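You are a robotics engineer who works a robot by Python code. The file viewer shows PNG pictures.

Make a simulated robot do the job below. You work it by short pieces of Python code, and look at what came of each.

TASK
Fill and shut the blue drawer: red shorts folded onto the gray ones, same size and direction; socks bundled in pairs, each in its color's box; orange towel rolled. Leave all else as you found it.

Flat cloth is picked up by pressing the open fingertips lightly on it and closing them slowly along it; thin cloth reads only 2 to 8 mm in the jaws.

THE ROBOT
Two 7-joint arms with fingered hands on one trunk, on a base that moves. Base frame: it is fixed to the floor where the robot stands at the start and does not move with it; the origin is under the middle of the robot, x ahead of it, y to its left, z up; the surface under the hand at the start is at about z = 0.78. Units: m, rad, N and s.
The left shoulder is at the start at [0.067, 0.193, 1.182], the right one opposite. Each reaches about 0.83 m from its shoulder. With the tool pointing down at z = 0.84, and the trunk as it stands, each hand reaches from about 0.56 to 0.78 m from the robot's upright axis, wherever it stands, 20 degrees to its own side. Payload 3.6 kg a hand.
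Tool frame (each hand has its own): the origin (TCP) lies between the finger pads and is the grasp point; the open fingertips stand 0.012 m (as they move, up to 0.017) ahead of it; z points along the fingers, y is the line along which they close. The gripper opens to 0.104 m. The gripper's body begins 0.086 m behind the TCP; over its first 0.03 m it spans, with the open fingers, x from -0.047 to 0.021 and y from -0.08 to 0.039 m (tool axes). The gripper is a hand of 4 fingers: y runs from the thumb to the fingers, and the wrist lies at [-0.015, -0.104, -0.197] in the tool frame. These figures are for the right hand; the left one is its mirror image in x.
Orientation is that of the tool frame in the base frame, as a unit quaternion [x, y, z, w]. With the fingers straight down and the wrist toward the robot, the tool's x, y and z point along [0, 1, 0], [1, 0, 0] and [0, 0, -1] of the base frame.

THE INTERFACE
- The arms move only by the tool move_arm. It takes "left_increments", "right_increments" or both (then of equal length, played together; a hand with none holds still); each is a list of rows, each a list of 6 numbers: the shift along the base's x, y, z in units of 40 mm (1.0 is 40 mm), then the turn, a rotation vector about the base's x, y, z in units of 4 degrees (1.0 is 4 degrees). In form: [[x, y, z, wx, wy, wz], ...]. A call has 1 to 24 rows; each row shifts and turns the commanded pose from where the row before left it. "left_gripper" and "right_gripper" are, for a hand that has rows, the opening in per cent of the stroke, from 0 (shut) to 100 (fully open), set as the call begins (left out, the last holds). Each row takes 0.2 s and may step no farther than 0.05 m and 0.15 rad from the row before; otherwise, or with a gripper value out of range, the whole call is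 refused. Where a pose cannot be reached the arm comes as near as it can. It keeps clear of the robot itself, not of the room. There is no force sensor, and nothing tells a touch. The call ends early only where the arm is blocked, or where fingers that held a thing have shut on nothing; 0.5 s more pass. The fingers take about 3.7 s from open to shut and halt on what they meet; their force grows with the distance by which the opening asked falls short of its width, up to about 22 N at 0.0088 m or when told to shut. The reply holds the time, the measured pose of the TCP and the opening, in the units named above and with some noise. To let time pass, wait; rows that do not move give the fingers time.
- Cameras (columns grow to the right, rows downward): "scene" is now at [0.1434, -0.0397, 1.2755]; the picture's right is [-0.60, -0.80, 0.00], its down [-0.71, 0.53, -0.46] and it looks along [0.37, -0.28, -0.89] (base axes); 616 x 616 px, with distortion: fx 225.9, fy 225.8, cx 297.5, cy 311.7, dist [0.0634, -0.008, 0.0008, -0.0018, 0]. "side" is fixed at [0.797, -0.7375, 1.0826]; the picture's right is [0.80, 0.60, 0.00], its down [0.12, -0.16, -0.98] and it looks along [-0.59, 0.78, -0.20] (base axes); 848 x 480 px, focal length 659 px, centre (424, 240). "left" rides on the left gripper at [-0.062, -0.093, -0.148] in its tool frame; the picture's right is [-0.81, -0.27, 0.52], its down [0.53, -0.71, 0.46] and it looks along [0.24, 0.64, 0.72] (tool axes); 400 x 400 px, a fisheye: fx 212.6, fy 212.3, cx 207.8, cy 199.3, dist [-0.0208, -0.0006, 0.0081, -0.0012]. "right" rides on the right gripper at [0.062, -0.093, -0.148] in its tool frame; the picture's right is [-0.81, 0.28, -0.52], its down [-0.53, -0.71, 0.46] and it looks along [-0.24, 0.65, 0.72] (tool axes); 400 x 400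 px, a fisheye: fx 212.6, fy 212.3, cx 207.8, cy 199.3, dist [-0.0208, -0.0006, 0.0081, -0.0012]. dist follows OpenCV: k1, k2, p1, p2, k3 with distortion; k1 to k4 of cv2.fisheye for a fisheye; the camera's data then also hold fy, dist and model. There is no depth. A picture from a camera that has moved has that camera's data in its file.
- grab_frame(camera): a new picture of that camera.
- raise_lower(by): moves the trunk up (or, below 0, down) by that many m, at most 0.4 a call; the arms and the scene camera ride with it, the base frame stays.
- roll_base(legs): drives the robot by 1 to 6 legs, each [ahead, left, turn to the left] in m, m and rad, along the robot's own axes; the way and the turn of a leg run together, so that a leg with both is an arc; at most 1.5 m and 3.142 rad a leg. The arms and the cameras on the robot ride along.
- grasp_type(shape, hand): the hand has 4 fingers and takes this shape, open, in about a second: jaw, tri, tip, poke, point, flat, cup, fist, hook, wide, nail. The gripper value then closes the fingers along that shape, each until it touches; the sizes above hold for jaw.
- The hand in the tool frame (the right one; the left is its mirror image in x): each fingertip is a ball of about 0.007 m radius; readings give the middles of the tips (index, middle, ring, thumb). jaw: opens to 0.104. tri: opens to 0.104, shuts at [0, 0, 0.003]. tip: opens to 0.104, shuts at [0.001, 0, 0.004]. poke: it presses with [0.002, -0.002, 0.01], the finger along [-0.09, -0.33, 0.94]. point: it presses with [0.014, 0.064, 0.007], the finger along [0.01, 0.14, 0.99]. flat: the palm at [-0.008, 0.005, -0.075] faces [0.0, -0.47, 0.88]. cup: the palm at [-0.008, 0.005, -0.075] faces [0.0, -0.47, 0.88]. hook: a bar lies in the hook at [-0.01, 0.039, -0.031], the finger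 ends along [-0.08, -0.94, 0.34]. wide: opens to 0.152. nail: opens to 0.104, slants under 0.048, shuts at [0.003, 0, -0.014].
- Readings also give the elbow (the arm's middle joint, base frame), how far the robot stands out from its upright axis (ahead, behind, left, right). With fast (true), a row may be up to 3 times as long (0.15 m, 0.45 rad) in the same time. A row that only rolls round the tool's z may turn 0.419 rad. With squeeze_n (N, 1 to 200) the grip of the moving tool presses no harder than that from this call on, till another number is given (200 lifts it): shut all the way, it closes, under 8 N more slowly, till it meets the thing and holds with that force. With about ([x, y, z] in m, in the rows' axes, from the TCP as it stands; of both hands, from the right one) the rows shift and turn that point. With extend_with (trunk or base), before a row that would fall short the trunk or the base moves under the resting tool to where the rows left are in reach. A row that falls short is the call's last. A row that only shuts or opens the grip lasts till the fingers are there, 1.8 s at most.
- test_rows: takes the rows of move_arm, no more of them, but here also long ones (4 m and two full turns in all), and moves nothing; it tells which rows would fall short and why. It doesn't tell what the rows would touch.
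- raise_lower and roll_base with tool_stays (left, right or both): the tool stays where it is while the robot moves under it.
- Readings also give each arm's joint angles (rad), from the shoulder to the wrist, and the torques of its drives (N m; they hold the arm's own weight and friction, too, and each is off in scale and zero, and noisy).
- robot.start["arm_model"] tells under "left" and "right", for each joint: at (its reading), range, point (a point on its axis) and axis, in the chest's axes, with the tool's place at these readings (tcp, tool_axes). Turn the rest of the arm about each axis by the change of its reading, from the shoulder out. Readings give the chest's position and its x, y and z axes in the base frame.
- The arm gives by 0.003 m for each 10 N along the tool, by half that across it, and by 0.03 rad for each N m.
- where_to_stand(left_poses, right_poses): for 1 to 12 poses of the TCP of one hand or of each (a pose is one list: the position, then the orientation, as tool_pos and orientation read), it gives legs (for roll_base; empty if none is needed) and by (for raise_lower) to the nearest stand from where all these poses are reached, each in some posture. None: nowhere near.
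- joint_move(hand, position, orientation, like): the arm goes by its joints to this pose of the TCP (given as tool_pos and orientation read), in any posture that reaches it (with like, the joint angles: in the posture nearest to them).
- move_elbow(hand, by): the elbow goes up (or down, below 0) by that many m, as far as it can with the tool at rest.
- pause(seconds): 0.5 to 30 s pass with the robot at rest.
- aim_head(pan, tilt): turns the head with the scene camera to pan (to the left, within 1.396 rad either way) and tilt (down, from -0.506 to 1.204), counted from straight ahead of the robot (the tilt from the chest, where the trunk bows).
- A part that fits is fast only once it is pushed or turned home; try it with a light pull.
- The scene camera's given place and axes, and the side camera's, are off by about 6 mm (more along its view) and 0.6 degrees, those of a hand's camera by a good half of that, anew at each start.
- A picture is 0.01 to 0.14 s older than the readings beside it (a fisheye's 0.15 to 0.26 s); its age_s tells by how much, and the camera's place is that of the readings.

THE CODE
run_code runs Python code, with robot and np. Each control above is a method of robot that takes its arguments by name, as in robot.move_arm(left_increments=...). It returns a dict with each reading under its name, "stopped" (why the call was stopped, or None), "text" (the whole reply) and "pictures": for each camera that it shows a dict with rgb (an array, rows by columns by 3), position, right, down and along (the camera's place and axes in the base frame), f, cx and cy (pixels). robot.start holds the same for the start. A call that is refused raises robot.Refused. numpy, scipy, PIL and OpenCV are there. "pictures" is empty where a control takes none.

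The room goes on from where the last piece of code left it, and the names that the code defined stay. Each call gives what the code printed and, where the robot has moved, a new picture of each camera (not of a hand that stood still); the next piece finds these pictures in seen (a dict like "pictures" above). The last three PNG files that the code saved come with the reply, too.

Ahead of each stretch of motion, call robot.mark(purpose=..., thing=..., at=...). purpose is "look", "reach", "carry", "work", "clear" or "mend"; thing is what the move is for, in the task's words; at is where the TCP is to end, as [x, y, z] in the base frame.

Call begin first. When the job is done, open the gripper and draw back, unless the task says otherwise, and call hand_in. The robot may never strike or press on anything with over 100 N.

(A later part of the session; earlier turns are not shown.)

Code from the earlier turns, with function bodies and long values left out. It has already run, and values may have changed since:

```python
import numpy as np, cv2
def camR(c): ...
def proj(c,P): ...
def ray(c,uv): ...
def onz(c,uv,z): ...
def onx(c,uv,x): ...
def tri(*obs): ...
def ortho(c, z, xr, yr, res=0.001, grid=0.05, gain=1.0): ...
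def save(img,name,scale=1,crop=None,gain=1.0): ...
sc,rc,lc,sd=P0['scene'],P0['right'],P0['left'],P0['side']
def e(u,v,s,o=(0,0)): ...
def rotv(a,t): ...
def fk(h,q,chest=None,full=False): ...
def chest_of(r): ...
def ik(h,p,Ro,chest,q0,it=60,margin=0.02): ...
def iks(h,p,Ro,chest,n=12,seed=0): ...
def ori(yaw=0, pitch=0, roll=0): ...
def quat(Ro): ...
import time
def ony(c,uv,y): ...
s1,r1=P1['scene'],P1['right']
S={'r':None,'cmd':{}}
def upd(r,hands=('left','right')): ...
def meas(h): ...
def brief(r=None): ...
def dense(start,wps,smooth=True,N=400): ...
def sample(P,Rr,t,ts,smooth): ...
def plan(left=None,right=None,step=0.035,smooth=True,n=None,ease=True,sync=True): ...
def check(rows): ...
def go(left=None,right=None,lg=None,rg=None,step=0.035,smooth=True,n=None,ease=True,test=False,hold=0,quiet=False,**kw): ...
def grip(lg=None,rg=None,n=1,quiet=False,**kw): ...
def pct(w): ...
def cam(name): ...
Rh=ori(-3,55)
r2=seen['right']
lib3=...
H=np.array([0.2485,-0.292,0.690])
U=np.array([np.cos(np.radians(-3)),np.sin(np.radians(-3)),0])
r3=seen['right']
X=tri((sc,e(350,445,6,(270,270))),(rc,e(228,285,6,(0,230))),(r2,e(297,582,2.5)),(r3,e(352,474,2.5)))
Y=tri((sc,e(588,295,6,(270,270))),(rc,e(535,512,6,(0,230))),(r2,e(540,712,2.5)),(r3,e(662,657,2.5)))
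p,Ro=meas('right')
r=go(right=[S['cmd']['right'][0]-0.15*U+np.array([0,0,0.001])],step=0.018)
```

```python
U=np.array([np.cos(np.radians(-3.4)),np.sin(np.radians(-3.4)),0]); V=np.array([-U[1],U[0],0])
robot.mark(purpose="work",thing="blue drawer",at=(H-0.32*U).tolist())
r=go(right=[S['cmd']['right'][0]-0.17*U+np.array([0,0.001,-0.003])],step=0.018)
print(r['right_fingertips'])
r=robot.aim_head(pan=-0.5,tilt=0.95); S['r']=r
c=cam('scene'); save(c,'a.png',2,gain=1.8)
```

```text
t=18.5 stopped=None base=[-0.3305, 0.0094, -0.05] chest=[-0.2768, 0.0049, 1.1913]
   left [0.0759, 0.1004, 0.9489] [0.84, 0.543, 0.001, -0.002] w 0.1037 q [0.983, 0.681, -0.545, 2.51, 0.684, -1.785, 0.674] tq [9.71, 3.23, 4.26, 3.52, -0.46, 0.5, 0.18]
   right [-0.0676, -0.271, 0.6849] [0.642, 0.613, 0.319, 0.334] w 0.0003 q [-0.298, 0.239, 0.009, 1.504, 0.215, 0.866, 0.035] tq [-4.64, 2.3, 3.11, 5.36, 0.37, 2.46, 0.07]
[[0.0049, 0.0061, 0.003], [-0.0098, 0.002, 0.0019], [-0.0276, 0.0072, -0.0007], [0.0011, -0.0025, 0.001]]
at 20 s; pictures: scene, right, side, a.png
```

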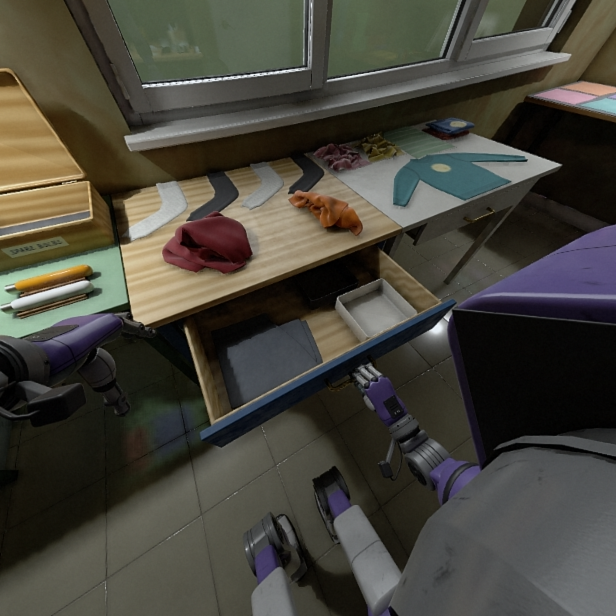

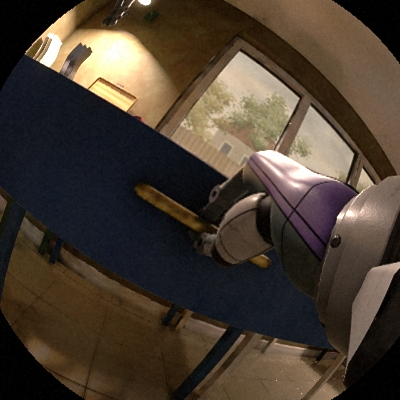

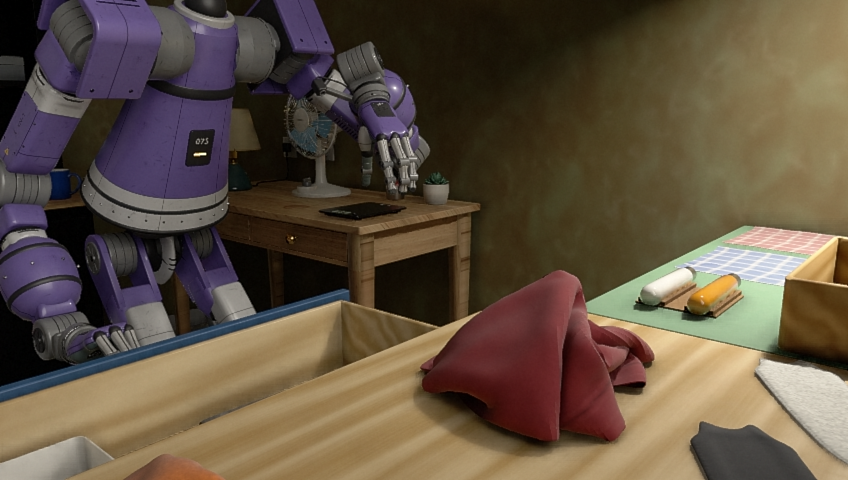

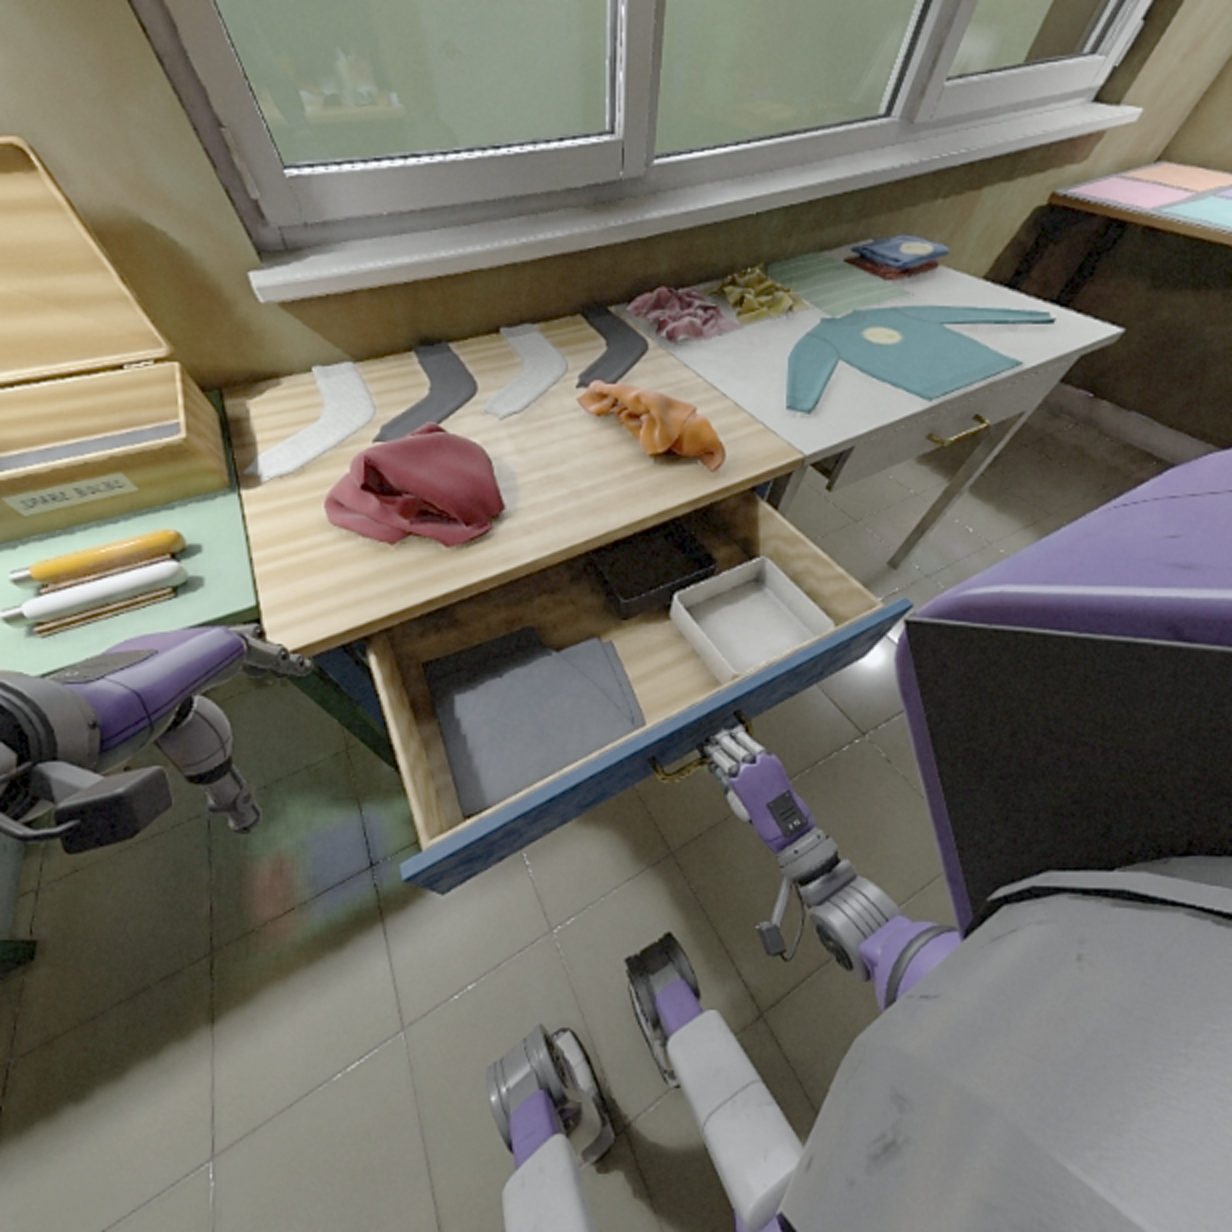

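```python
def avg(name,n=8):
    cs=[cam(name) for i in range(n)]; c=dict(cs[-1]); c['rgb']=np.mean([x['rgb'].astype(float) for x in cs],0).round().astype(np.uint8); return c
D1=avg('scene',10); DL=avg('left',10); DS=avg('side',4)
save(D1,'a.png',5,(170,230,460,450),gain=2.2)
save(ortho(D1,0.635,(-0.08,0.5),(-0.72,0.15),res=0.0007,gain=2.2),'b.png')
save(DL,'c.png',3,gain=2.0)
print(S['r']['clock'])
```

```text
19.7
at 20 s; pictures: a.png, b.png, c.png
```

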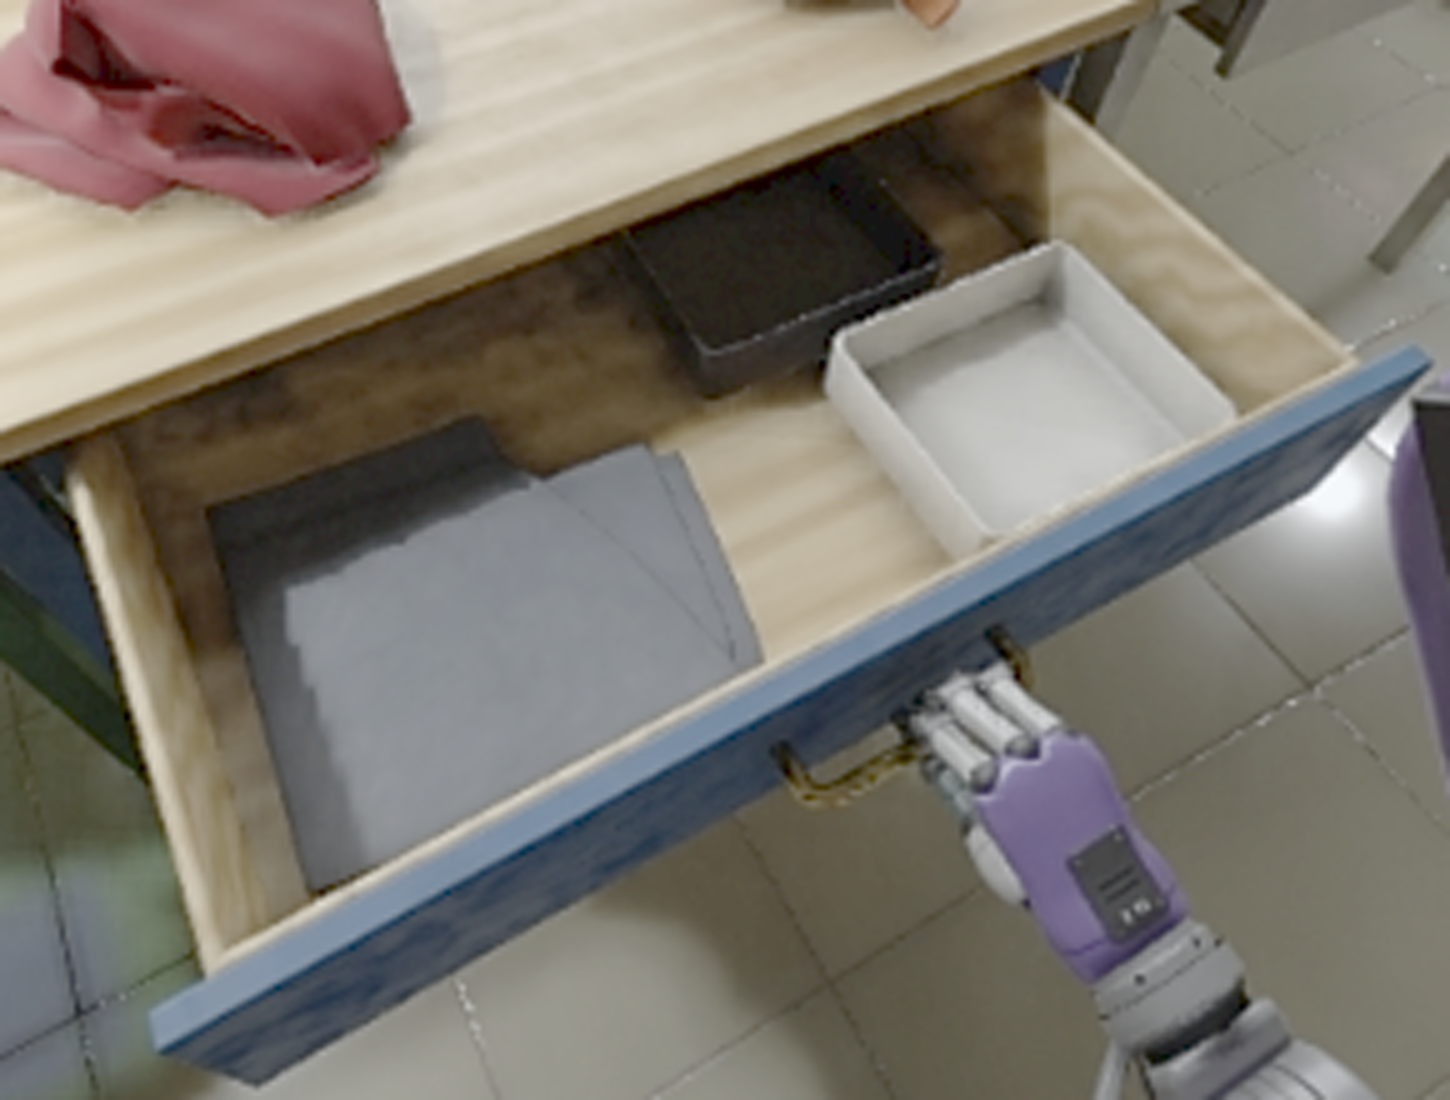

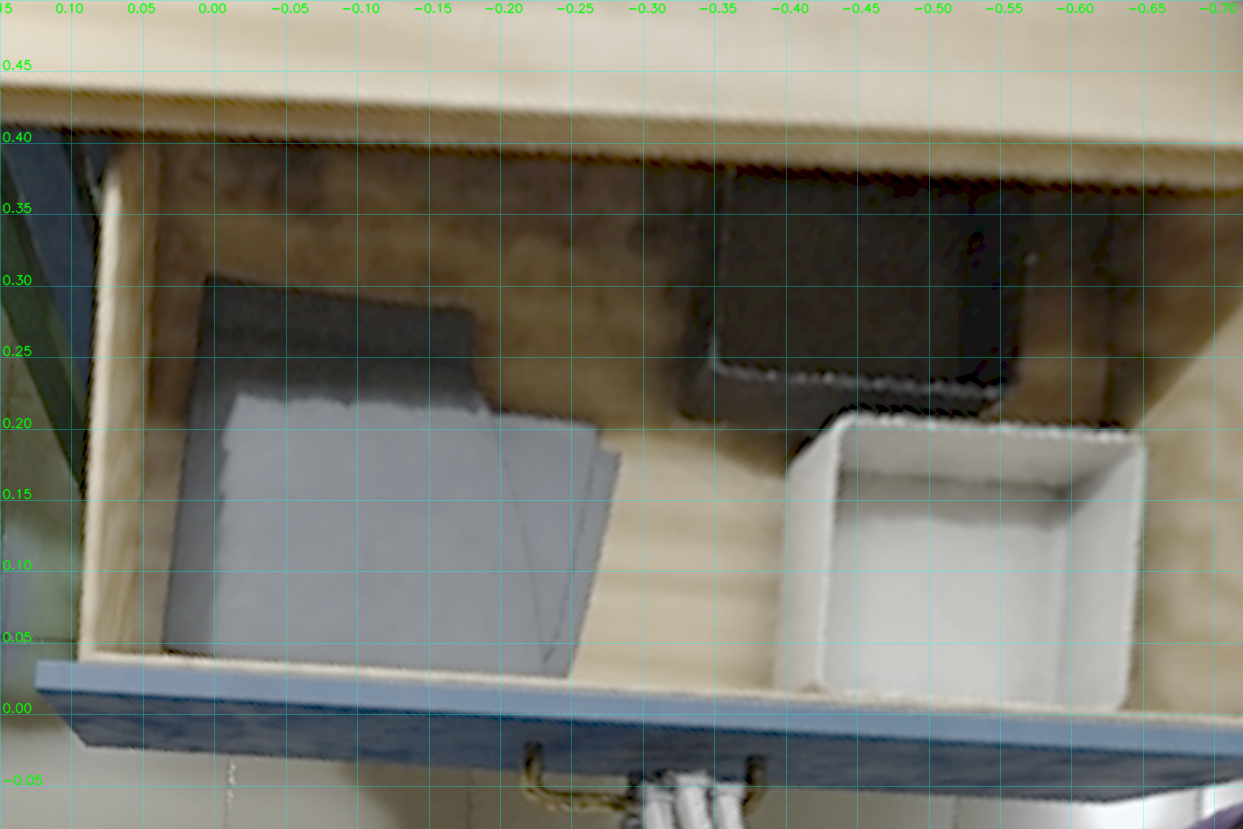

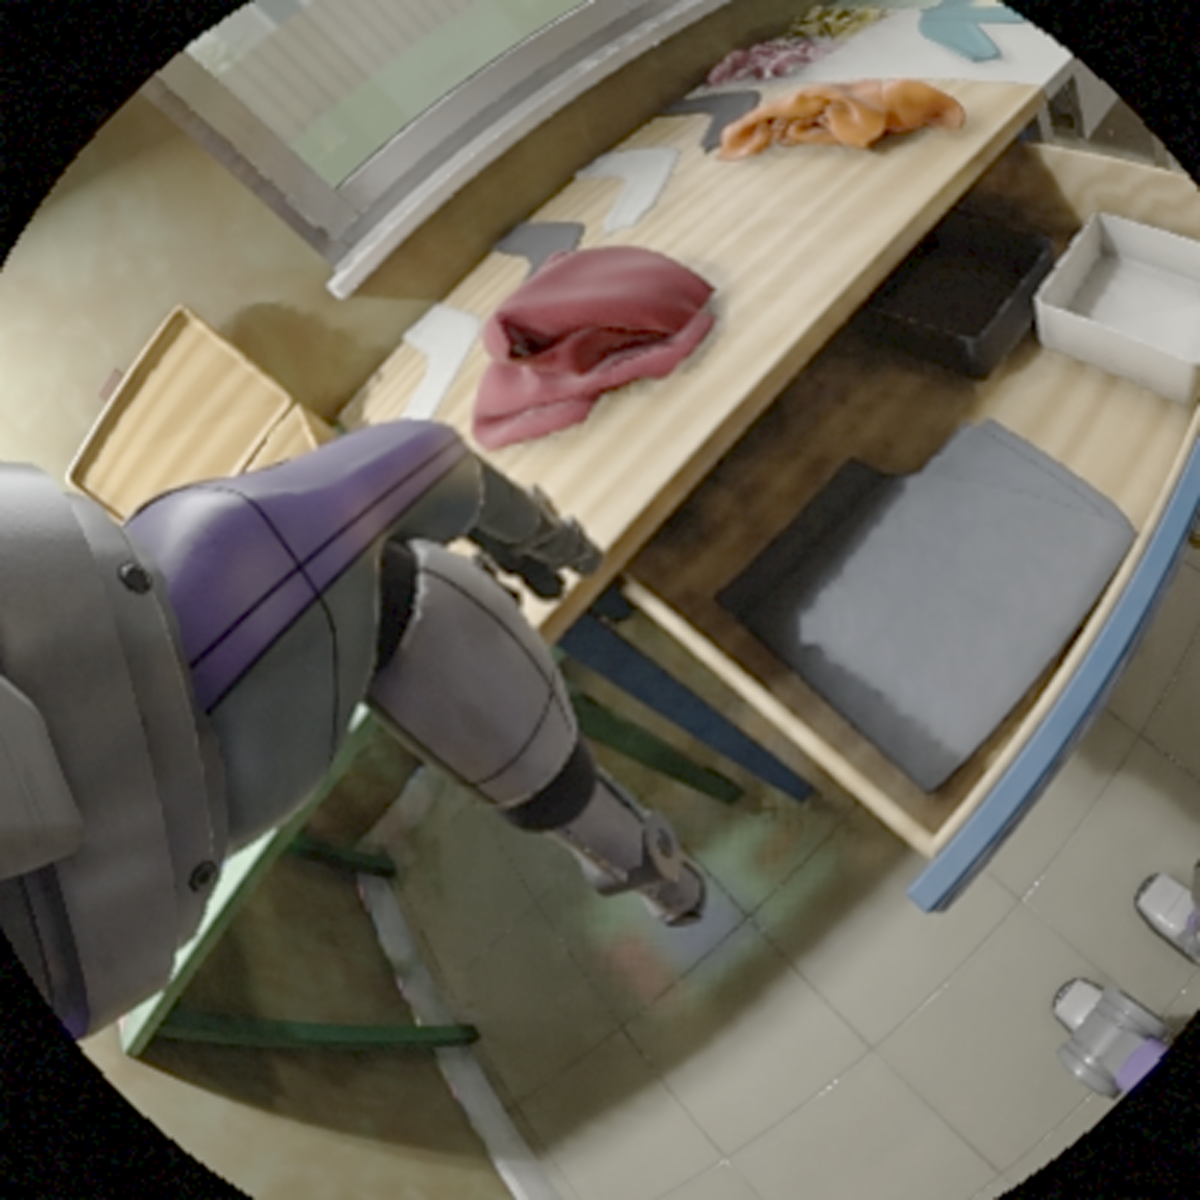

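```python
o=(170,230)
def T2(a,b): return tri((D1,e(*a,5,o)),(DL,e(*b,3)))
print('far-left',T2((206,510),(716,598)))
print('far-right',T2((483,415),(851,457)))
print('notch',T2((540,478),(912,475)))
print('leg1',T2((643,443),(968,425)))
print('leg2',T2((680,452),(991,419)))
print('white far-left top',T2((832,335),(1036,292)),'far-right top',T2((1058,243),(1098,214)))
print('white far-left bottom',T2((828,388),(1040,343)))
print('black near-left top',T2((706,354),(975,343)),'bottom',T2((710,396),(980,379)),'near-right top',T2((940,258),(1054,243)))
print('drawer left wall top front',T2((212,975),(932,850)),'back',T2((72,470),(625,582)))
print('front panel top-left',T2((150,1015),(908,893)))
save(ortho(DL,0.63,(-0.08,0.45),(-0.45,0.15),res=0.0006,gain=2.2),'b.png')
im=ortho(DL,0.63,(-0.03,0.35),(-0.35,0.08),res=0.0004,grid=0).astype(float).mean(2)
bg=cv2.GaussianBlur(im,(0,0),25); hp=np.clip(128+(im/bg-1)*900,0,255).astype(np.uint8); save(hp,'a.png')
im=ortho(D1,0.63,(-0.03,0.35),(-0.35,0.08),res=0.0004,grid=0).astype(float).mean(2)
bg=cv2.GaussianBlur(im,(0,0),25); hp=np.clip(128+(im/bg-1)*900,0,255).astype(np.uint8); save(hp,'c.png')
```

```text
far-left (array([0.3075, 0.0062, 0.6388]), [0.0033, 0.0033])
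far-right (array([ 0.2942, -0.1873,  0.6207]), [0.0035, 0.0035])
notch (array([ 0.2318, -0.1996,  0.6102]), [0.0037, 0.0037])
leg1 (array([ 0.2088, -0.2725,  0.6205]), [0.0002, 0.0002])
leg2 (array([ 0.1927, -0.2933,  0.6148]), [0.0006, 0.0006])
white far-left top (array([ 0.1754, -0.4001,  0.6977]), [0.0019, 0.0019]) far-right top (array([ 0.1657, -0.603 ,  0.6792]), [0.0016, 0.0016])
white far-left bottom (array([ 0.1863, -0.4197,  0.6119]), [0.0019, 0.0019])
black near-left top (array([ 0.2177, -0.3284,  0.6767]), [0.0005, 0.0005]) bottom (array([ 0.2259, -0.3404,  0.6126]), [0.0022, 0.0022]) near-right top (array([ 0.1984, -0.5198,  0.6799]), [0.0019, 0.0019])
drawer left wall top front (array([0.0132, 0.0736, 0.7182]), [0.0039, 0.0039]) back (array([0.2752, 0.0513, 0.7714]), [0.0069, 0.0069])
front panel top-left (array([0.0086, 0.0999, 0.726 ]), [0.0024, 0.0024])
at 20 s; pictures: b.png, a.png, c.png
```

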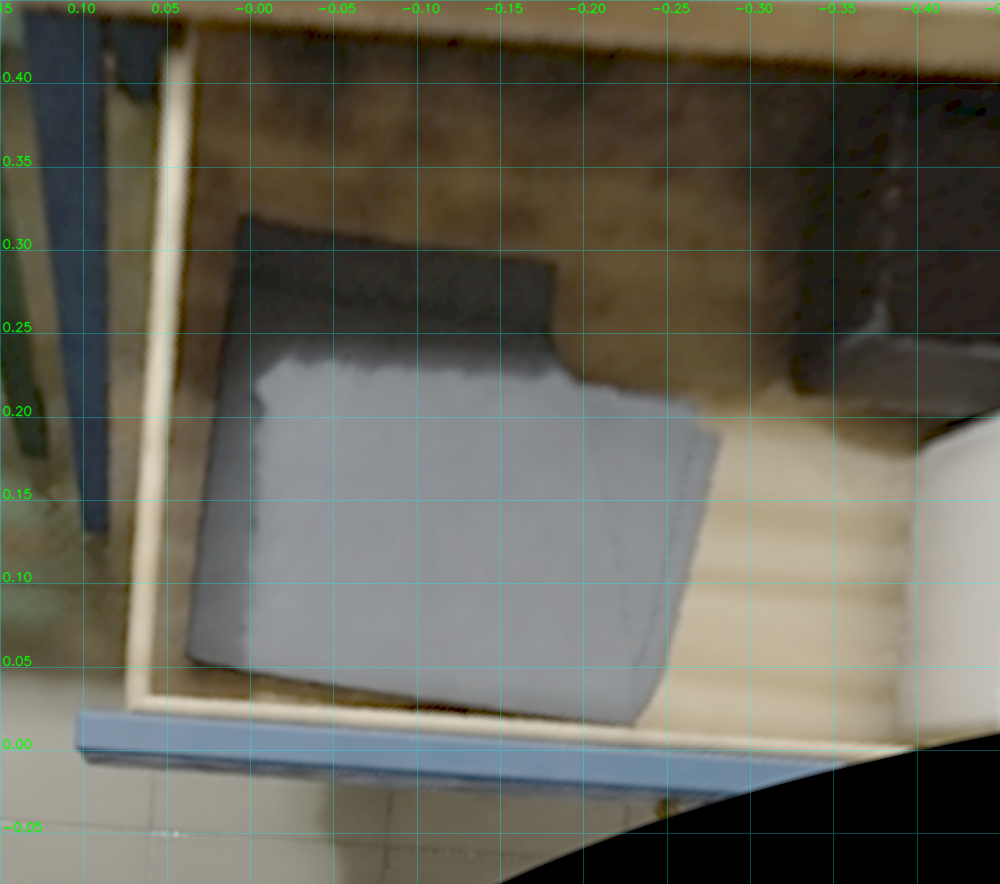

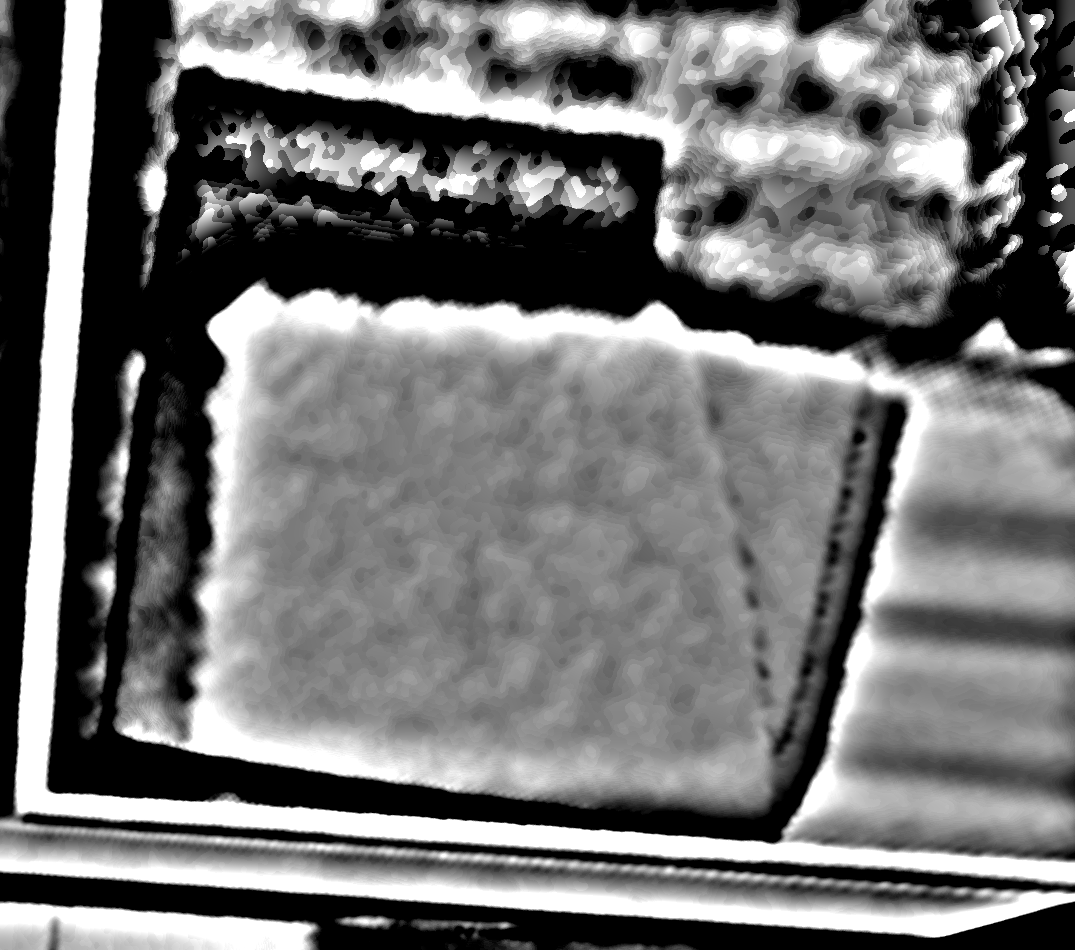

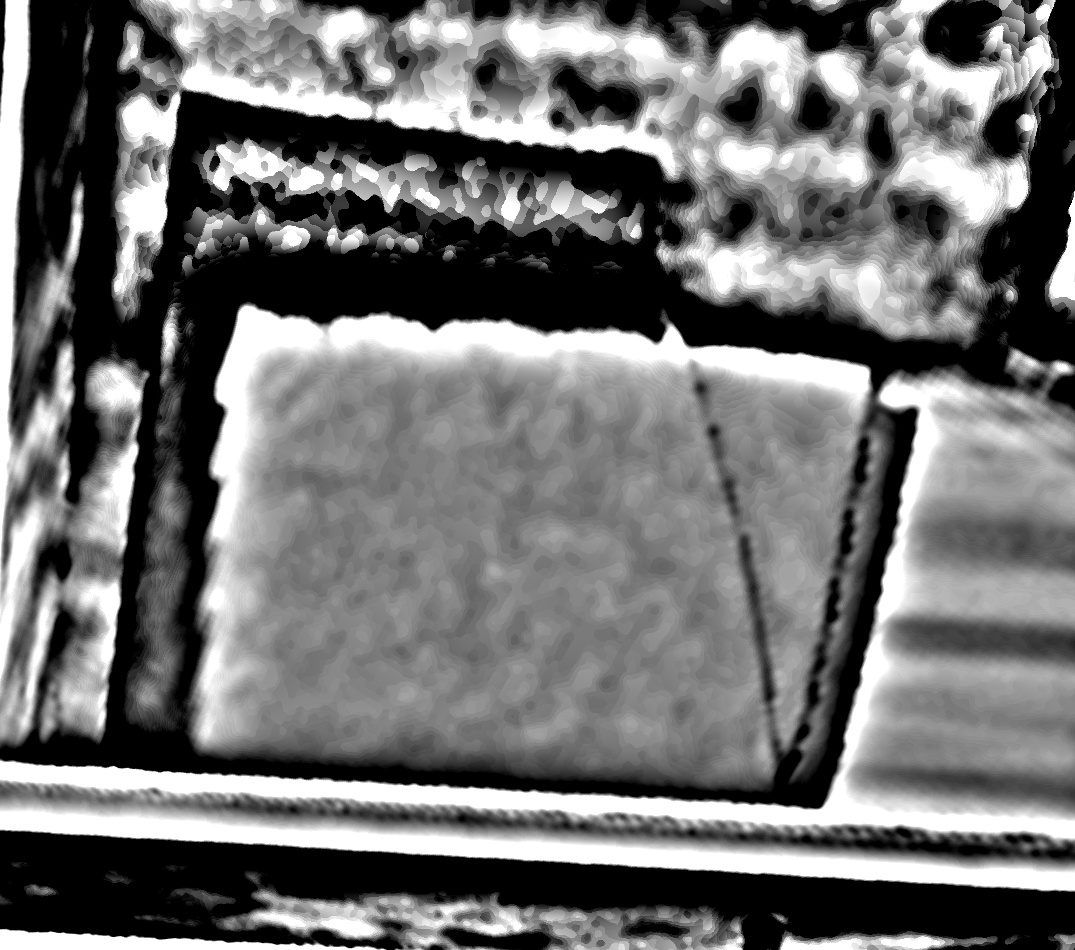

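```python
t0=time.time()
robot.mark(purpose="work",thing="blue drawer",at=H.tolist())
print(S['cmd']['right'][0])
r=go(right=[np.array([0.251,-0.292,0.686])],step=0.025)
print(r['right_fingertips'],time.time()-t0)
save(cam('right'),'a.png',2,gain=1.8)
```

```text
[-0.06854111 -0.27319614  0.68627927]
t=22.8 stopped=None base=[-0.3304, 0.0094, -0.05] chest=[-0.2766, 0.0044, 1.1912]
   left [0.0762, 0.0998, 0.9491] [0.84, 0.543, 0.001, -0.002] w 0.1037 q [0.984, 0.681, -0.545, 2.51, 0.684, -1.787, 0.674] tq [9.21, 3.42, 4.62, 3.41, -0.44, 0.51, 0.17]
   right [0.2504, -0.2924, 0.6833] [0.641, 0.611, 0.321, 0.336] w 0.0013 q [0.616, 0.239, -0.131, 0.878, 0.185, 0.599, 0.098] tq [17.41, 2.53, 2.21, 10.98, 0.16, 3.65, 0.28]
[[0.0078, 0.0009, 0.0024], [-0.0096, 0.0033, 0.0019], [-0.0273, 0.0015, -0.0028], [-0.0011, -0.0031, 0.0001]] 5.565696477890015
at 23 s; pictures: scene, right, side, a.png
```

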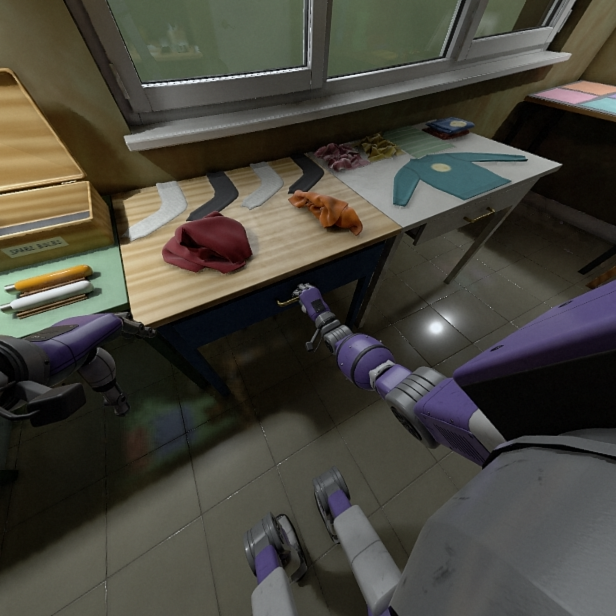

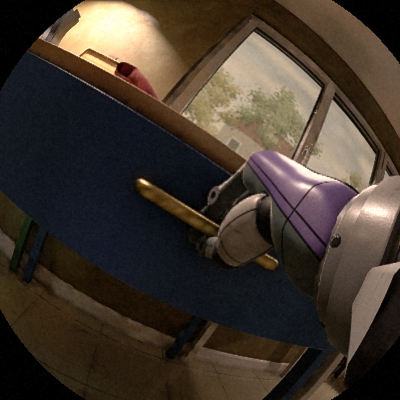

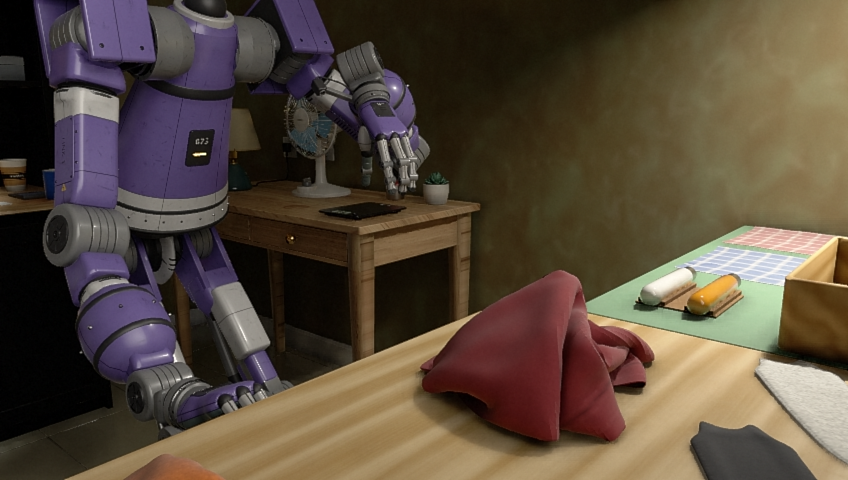

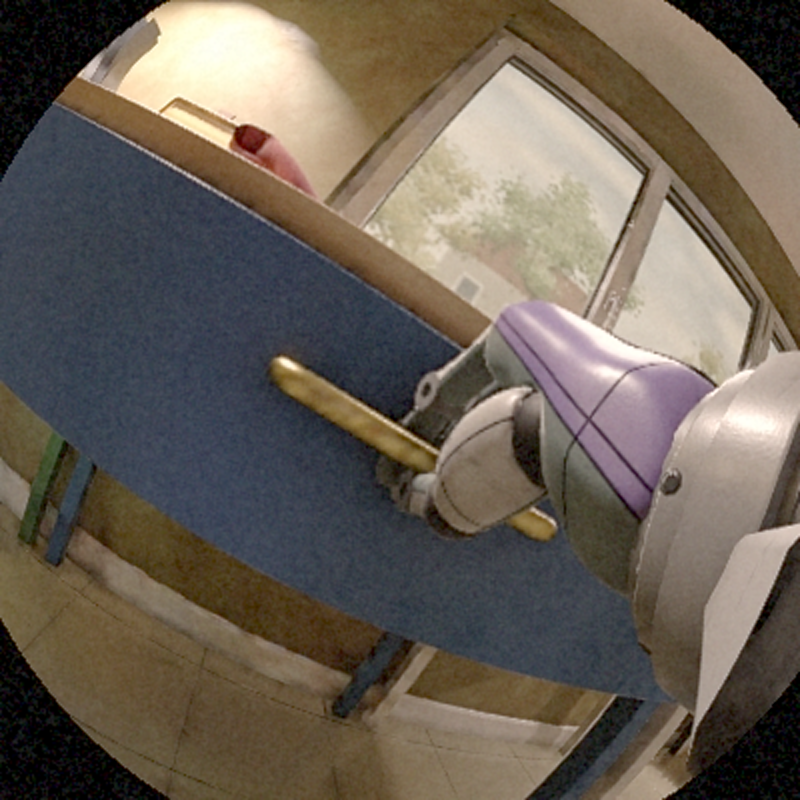

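```python
save(ortho(D1,0.775,(0.15,1.1),(-1.1,0.35),res=0.0012,gain=1.3),'a.png')
print('sill near-left top',tri((sc,e(176,247,2)),(D1,e(249,273,2))),tri((sc,e(193,268,2)),(D1,e(257,288,2))),tri((sc,e(203,292,2)),(D1,e(262,303,2))))
print('corner L',tri((sc,e(333,845,2)),(r1,e(53,44,5,(20,70))),(D1,e(296,660,2)),(DL,e(540,630,3))))
save(D1,'b.png',5,(100,100,340,260),gain=1.5)
```

```text
sill near-left top (array([ 0.9912, -0.0383,  0.9614]), [0.0019, 0.0019]) (array([ 0.9866, -0.0394,  0.9414]), [0.0029, 0.0029]) (array([ 0.9651, -0.0337,  0.9264]), [0.0017, 0.0017])
corner L (array([0.292 , 0.1293, 0.7927]), [0.0182, 0.0057, 0.0122, 0.0129])
at 23 s; pictures: a.png, b.png
```

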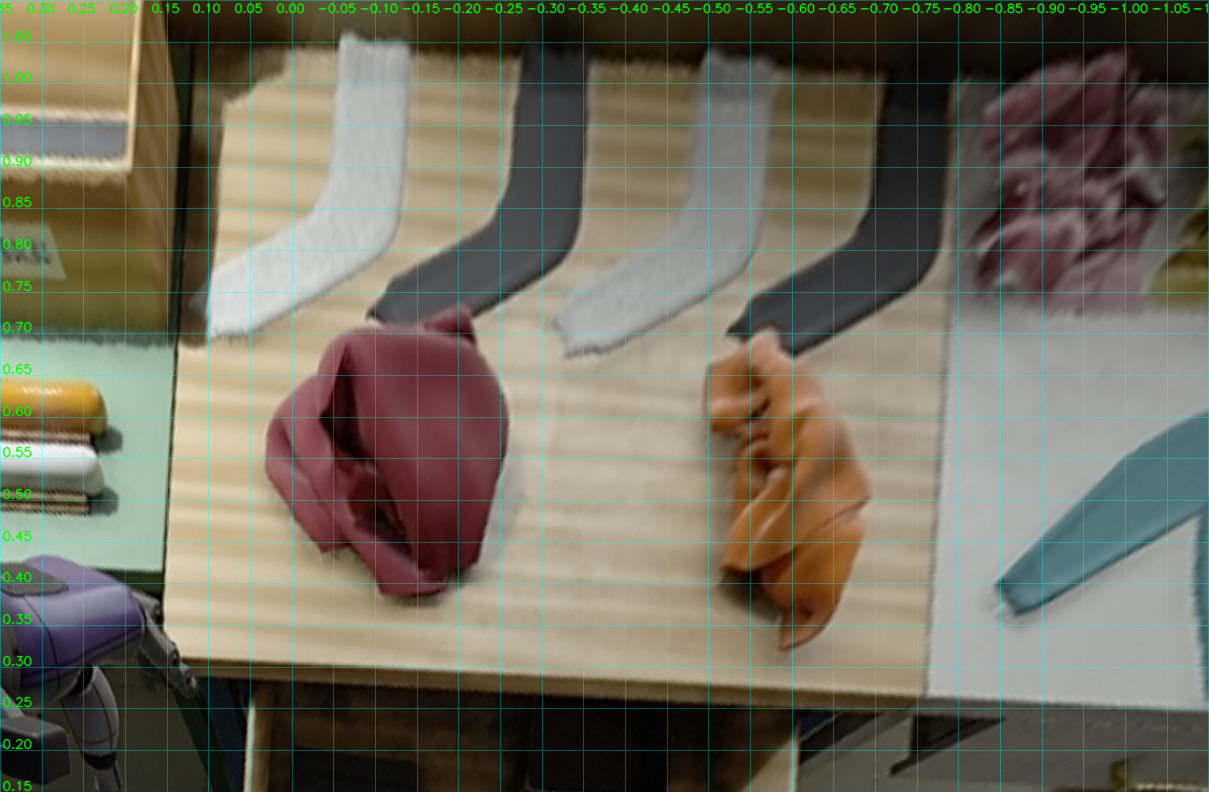

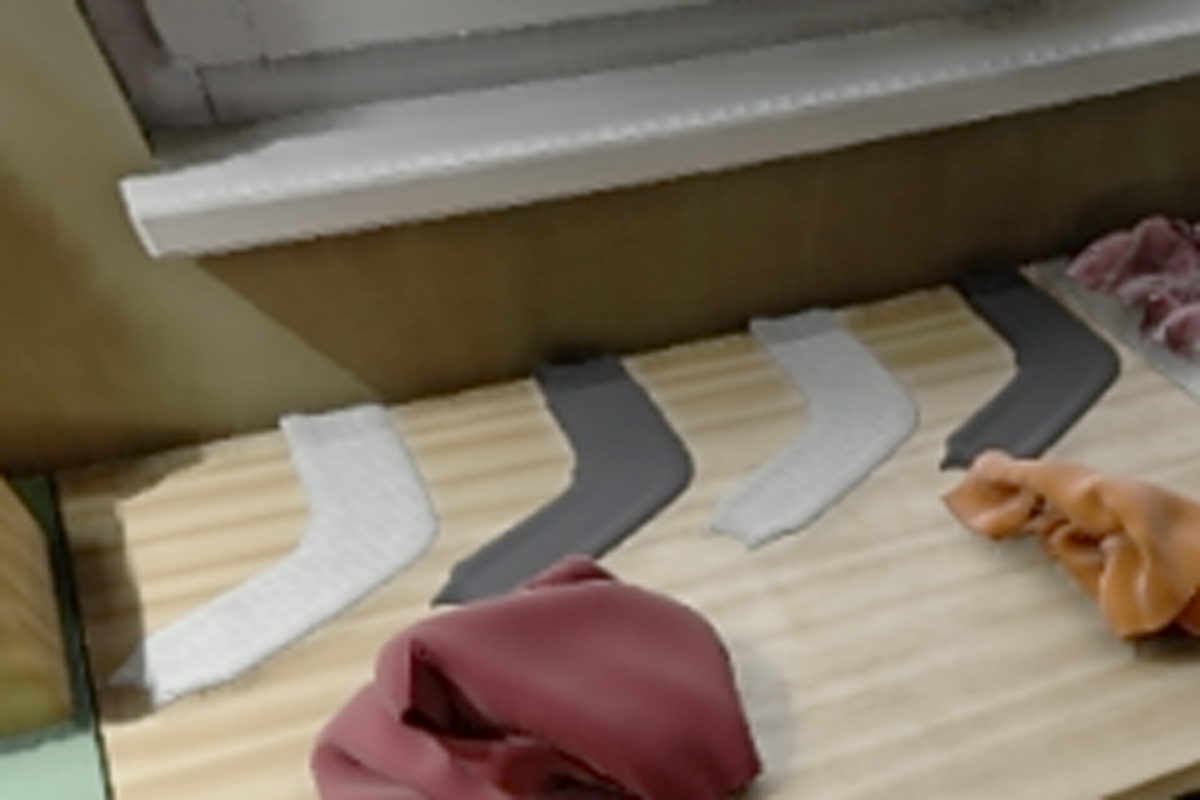

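```python
robot.mark(purpose="clear",thing="blue drawer handle",at=[0.12,-0.27,0.95])
r=grip(rg=pct(0.034),quiet=True); print(r['right_width'])
p=S['cmd']['right'][0]
path=[(p-0.05*Rh[:,2]+np.array([0,0,0.002]),Rh),(np.array([0.15,-0.28,0.80]),ori(-3,38)),(np.array([0.13,-0.29,0.96]),ori(-3,8))]
t=go(right=path,test=True)
if 'every row' in t['text']:
    r=go(right=path,step=0.035)
    robot.mark(purpose="reach",thing="socks",at=[0.6,-0.55,0.96])
    r=robot.roll_base(legs=[[0.465,-0.29,0.0]]); upd(r); brief(r); print(r['stands out'])
    r=robot.aim_head(pan=0.0,tilt=0.62); S['r']=r
```

```text
0.0368
rows 10 every row is in reach
right fingertips at the last pose, as now bent (base frame): [[0.156, -0.285, 0.96], [0.157, -0.302, 0.962], [0.154, -0.319, 0.964], [0.106, -0.289, 0.954]]
t=26.6 stopped=None base=[-0.3305, 0.0095, -0.05] chest=[-0.2774, 0.005, 1.1914]
   left [0.0755, 0.1003, 0.9491] [0.84, 0.543, 0.001, -0.002] w 0.1037 q [0.983, 0.681, -0.546, 2.51, 0.684, -1.785, 0.674] tq [9.06, 3.2, 4.65, 3.34, -0.38, 0.49, 0.2]
   right [0.1299, -0.2899, 0.9607] [0.723, 0.687, 0.05, 0.049] w 0.0342 q [0.696, 0.515, 0.138, 2.327, 0.517, -1.735, 0.262] tq [9.84, 4.41, 2.77, 3.14, -0.08, 0.7, 0.09]
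t=29.8 stopped=None base=[0.1234, -0.3023, -0.046] chest=[0.1714, -0.3062, 1.1914]
   left [0.5244, -0.211, 0.9494] [0.84, 0.543, 0.001, -0.002] w 0.1037 q [0.983, 0.681, -0.546, 2.51, 0.684, -1.785, 0.674] tq [9.04, 3.59, 4.82, 3.55, -0.51, 0.6, 0.2]
   right [0.5789, -0.6012, 0.9614] [0.723, 0.687, 0.051, 0.049] w 0.0342 q [0.696, 0.515, 0.138, 2.327, 0.517, -1.735, 0.262] tq [8.97, 4.11, 2.94, 3.81, -0.27, 0.81, 0.05]
[0.53, 0.26, 0.45, 0.42]
at 31 s; pictures: scene, right, left, side
```

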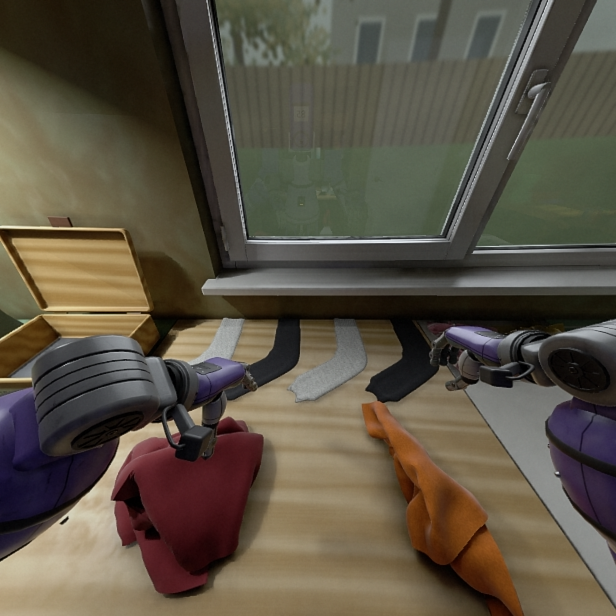

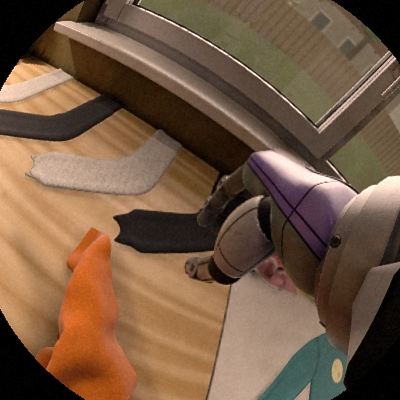

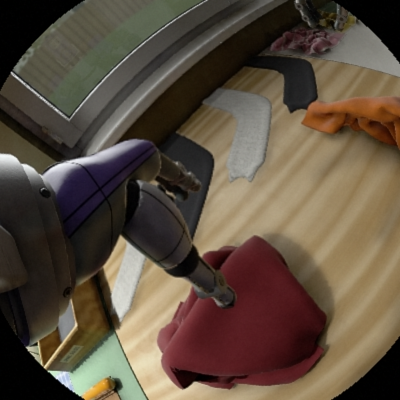

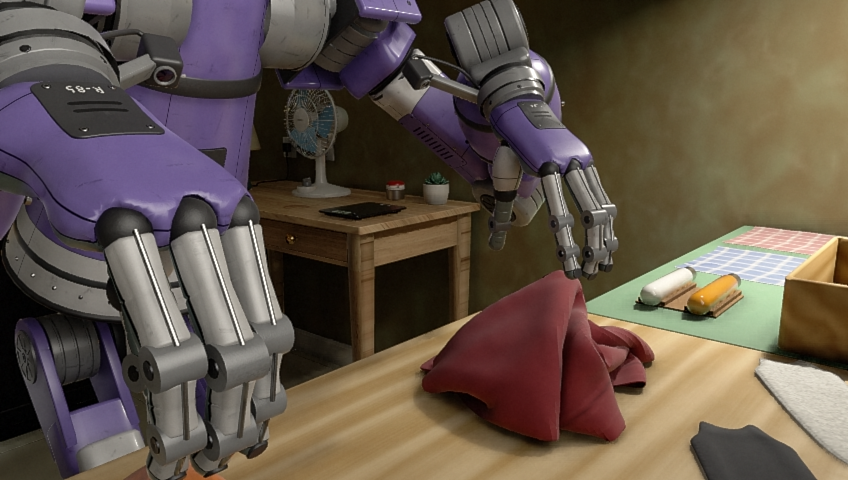

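```python
r=robot.aim_head(pan=0.0,tilt=0.92); S['r']=r
A=avg('scene',4); AL=avg('left',4); AR=avg('right',4)
save(ortho(A,0.778,(0.25,1.08),(-0.85,0.2),res=0.001,gain=1.3),'a.png')
save(ortho(AR,0.778,(0.45,1.08),(-0.85,0.0),res=0.0008,gain=1.5),'b.png')
save(ortho(AL,0.778,(0.45,1.08),(-0.7,0.15),res=0.0008,gain=1.5),'c.png')
# table height by photo-consistency between the two hand cameras
def ncc(c1,c2,z,xr,yr):
    a=ortho(c1,z,xr,yr,0.002,0).astype(float).mean(2); b=ortho(c2,z,xr,yr,0.002,0).astype(float).mean(2)
    a=a/cv2.GaussianBlur(a,(0,0),8)-1; b=b/cv2.GaussianBlur(b,(0,0),8)-1
    return (a*b).sum()/np.sqrt((a*a).sum()*(b*b).sum())
for z in np.arange(0.76,0.80,0.004): print(round(z,3),[round(ncc(p,q,z,(0.64,0.9),(-0.52,-0.3)),3) for p,q in ((AL,AR),(A,AR),(A,AL))])
```

```text
0.76 [np.float64(0.112), np.float64(0.301), np.float64(0.497)]
0.764 [np.float64(0.14), np.float64(0.382), np.float64(0.534)]
0.768 [np.float64(0.189), np.float64(0.489), np.float64(0.576)]
0.772 [np.float64(0.264), np.float64(0.563), np.float64(0.622)]
0.776 [np.float64(0.383), np.float64(0.497), np.float64(0.68)]
0.78 [np.float64(0.428), np.float64(0.305), np.float64(0.746)]
0.784 [np.float64(0.24), np.float64(0.116), np.float64(0.81)]
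0.788 [np.float64(0.001), np.float64(-0.014), np.float64(0.861)]
0.792 [np.float64(-0.145), np.float64(-0.106), np.float64(0.88)]
0.796 [np.float64(-0.201), np.float64(-0.16), np.float64(0.859)]
0.8 [np.float64(-0.181), np.float64(-0.175), np.float64(0.794)]
at 32 s; pictures: scene, side, a.png, b.png, c.png
```

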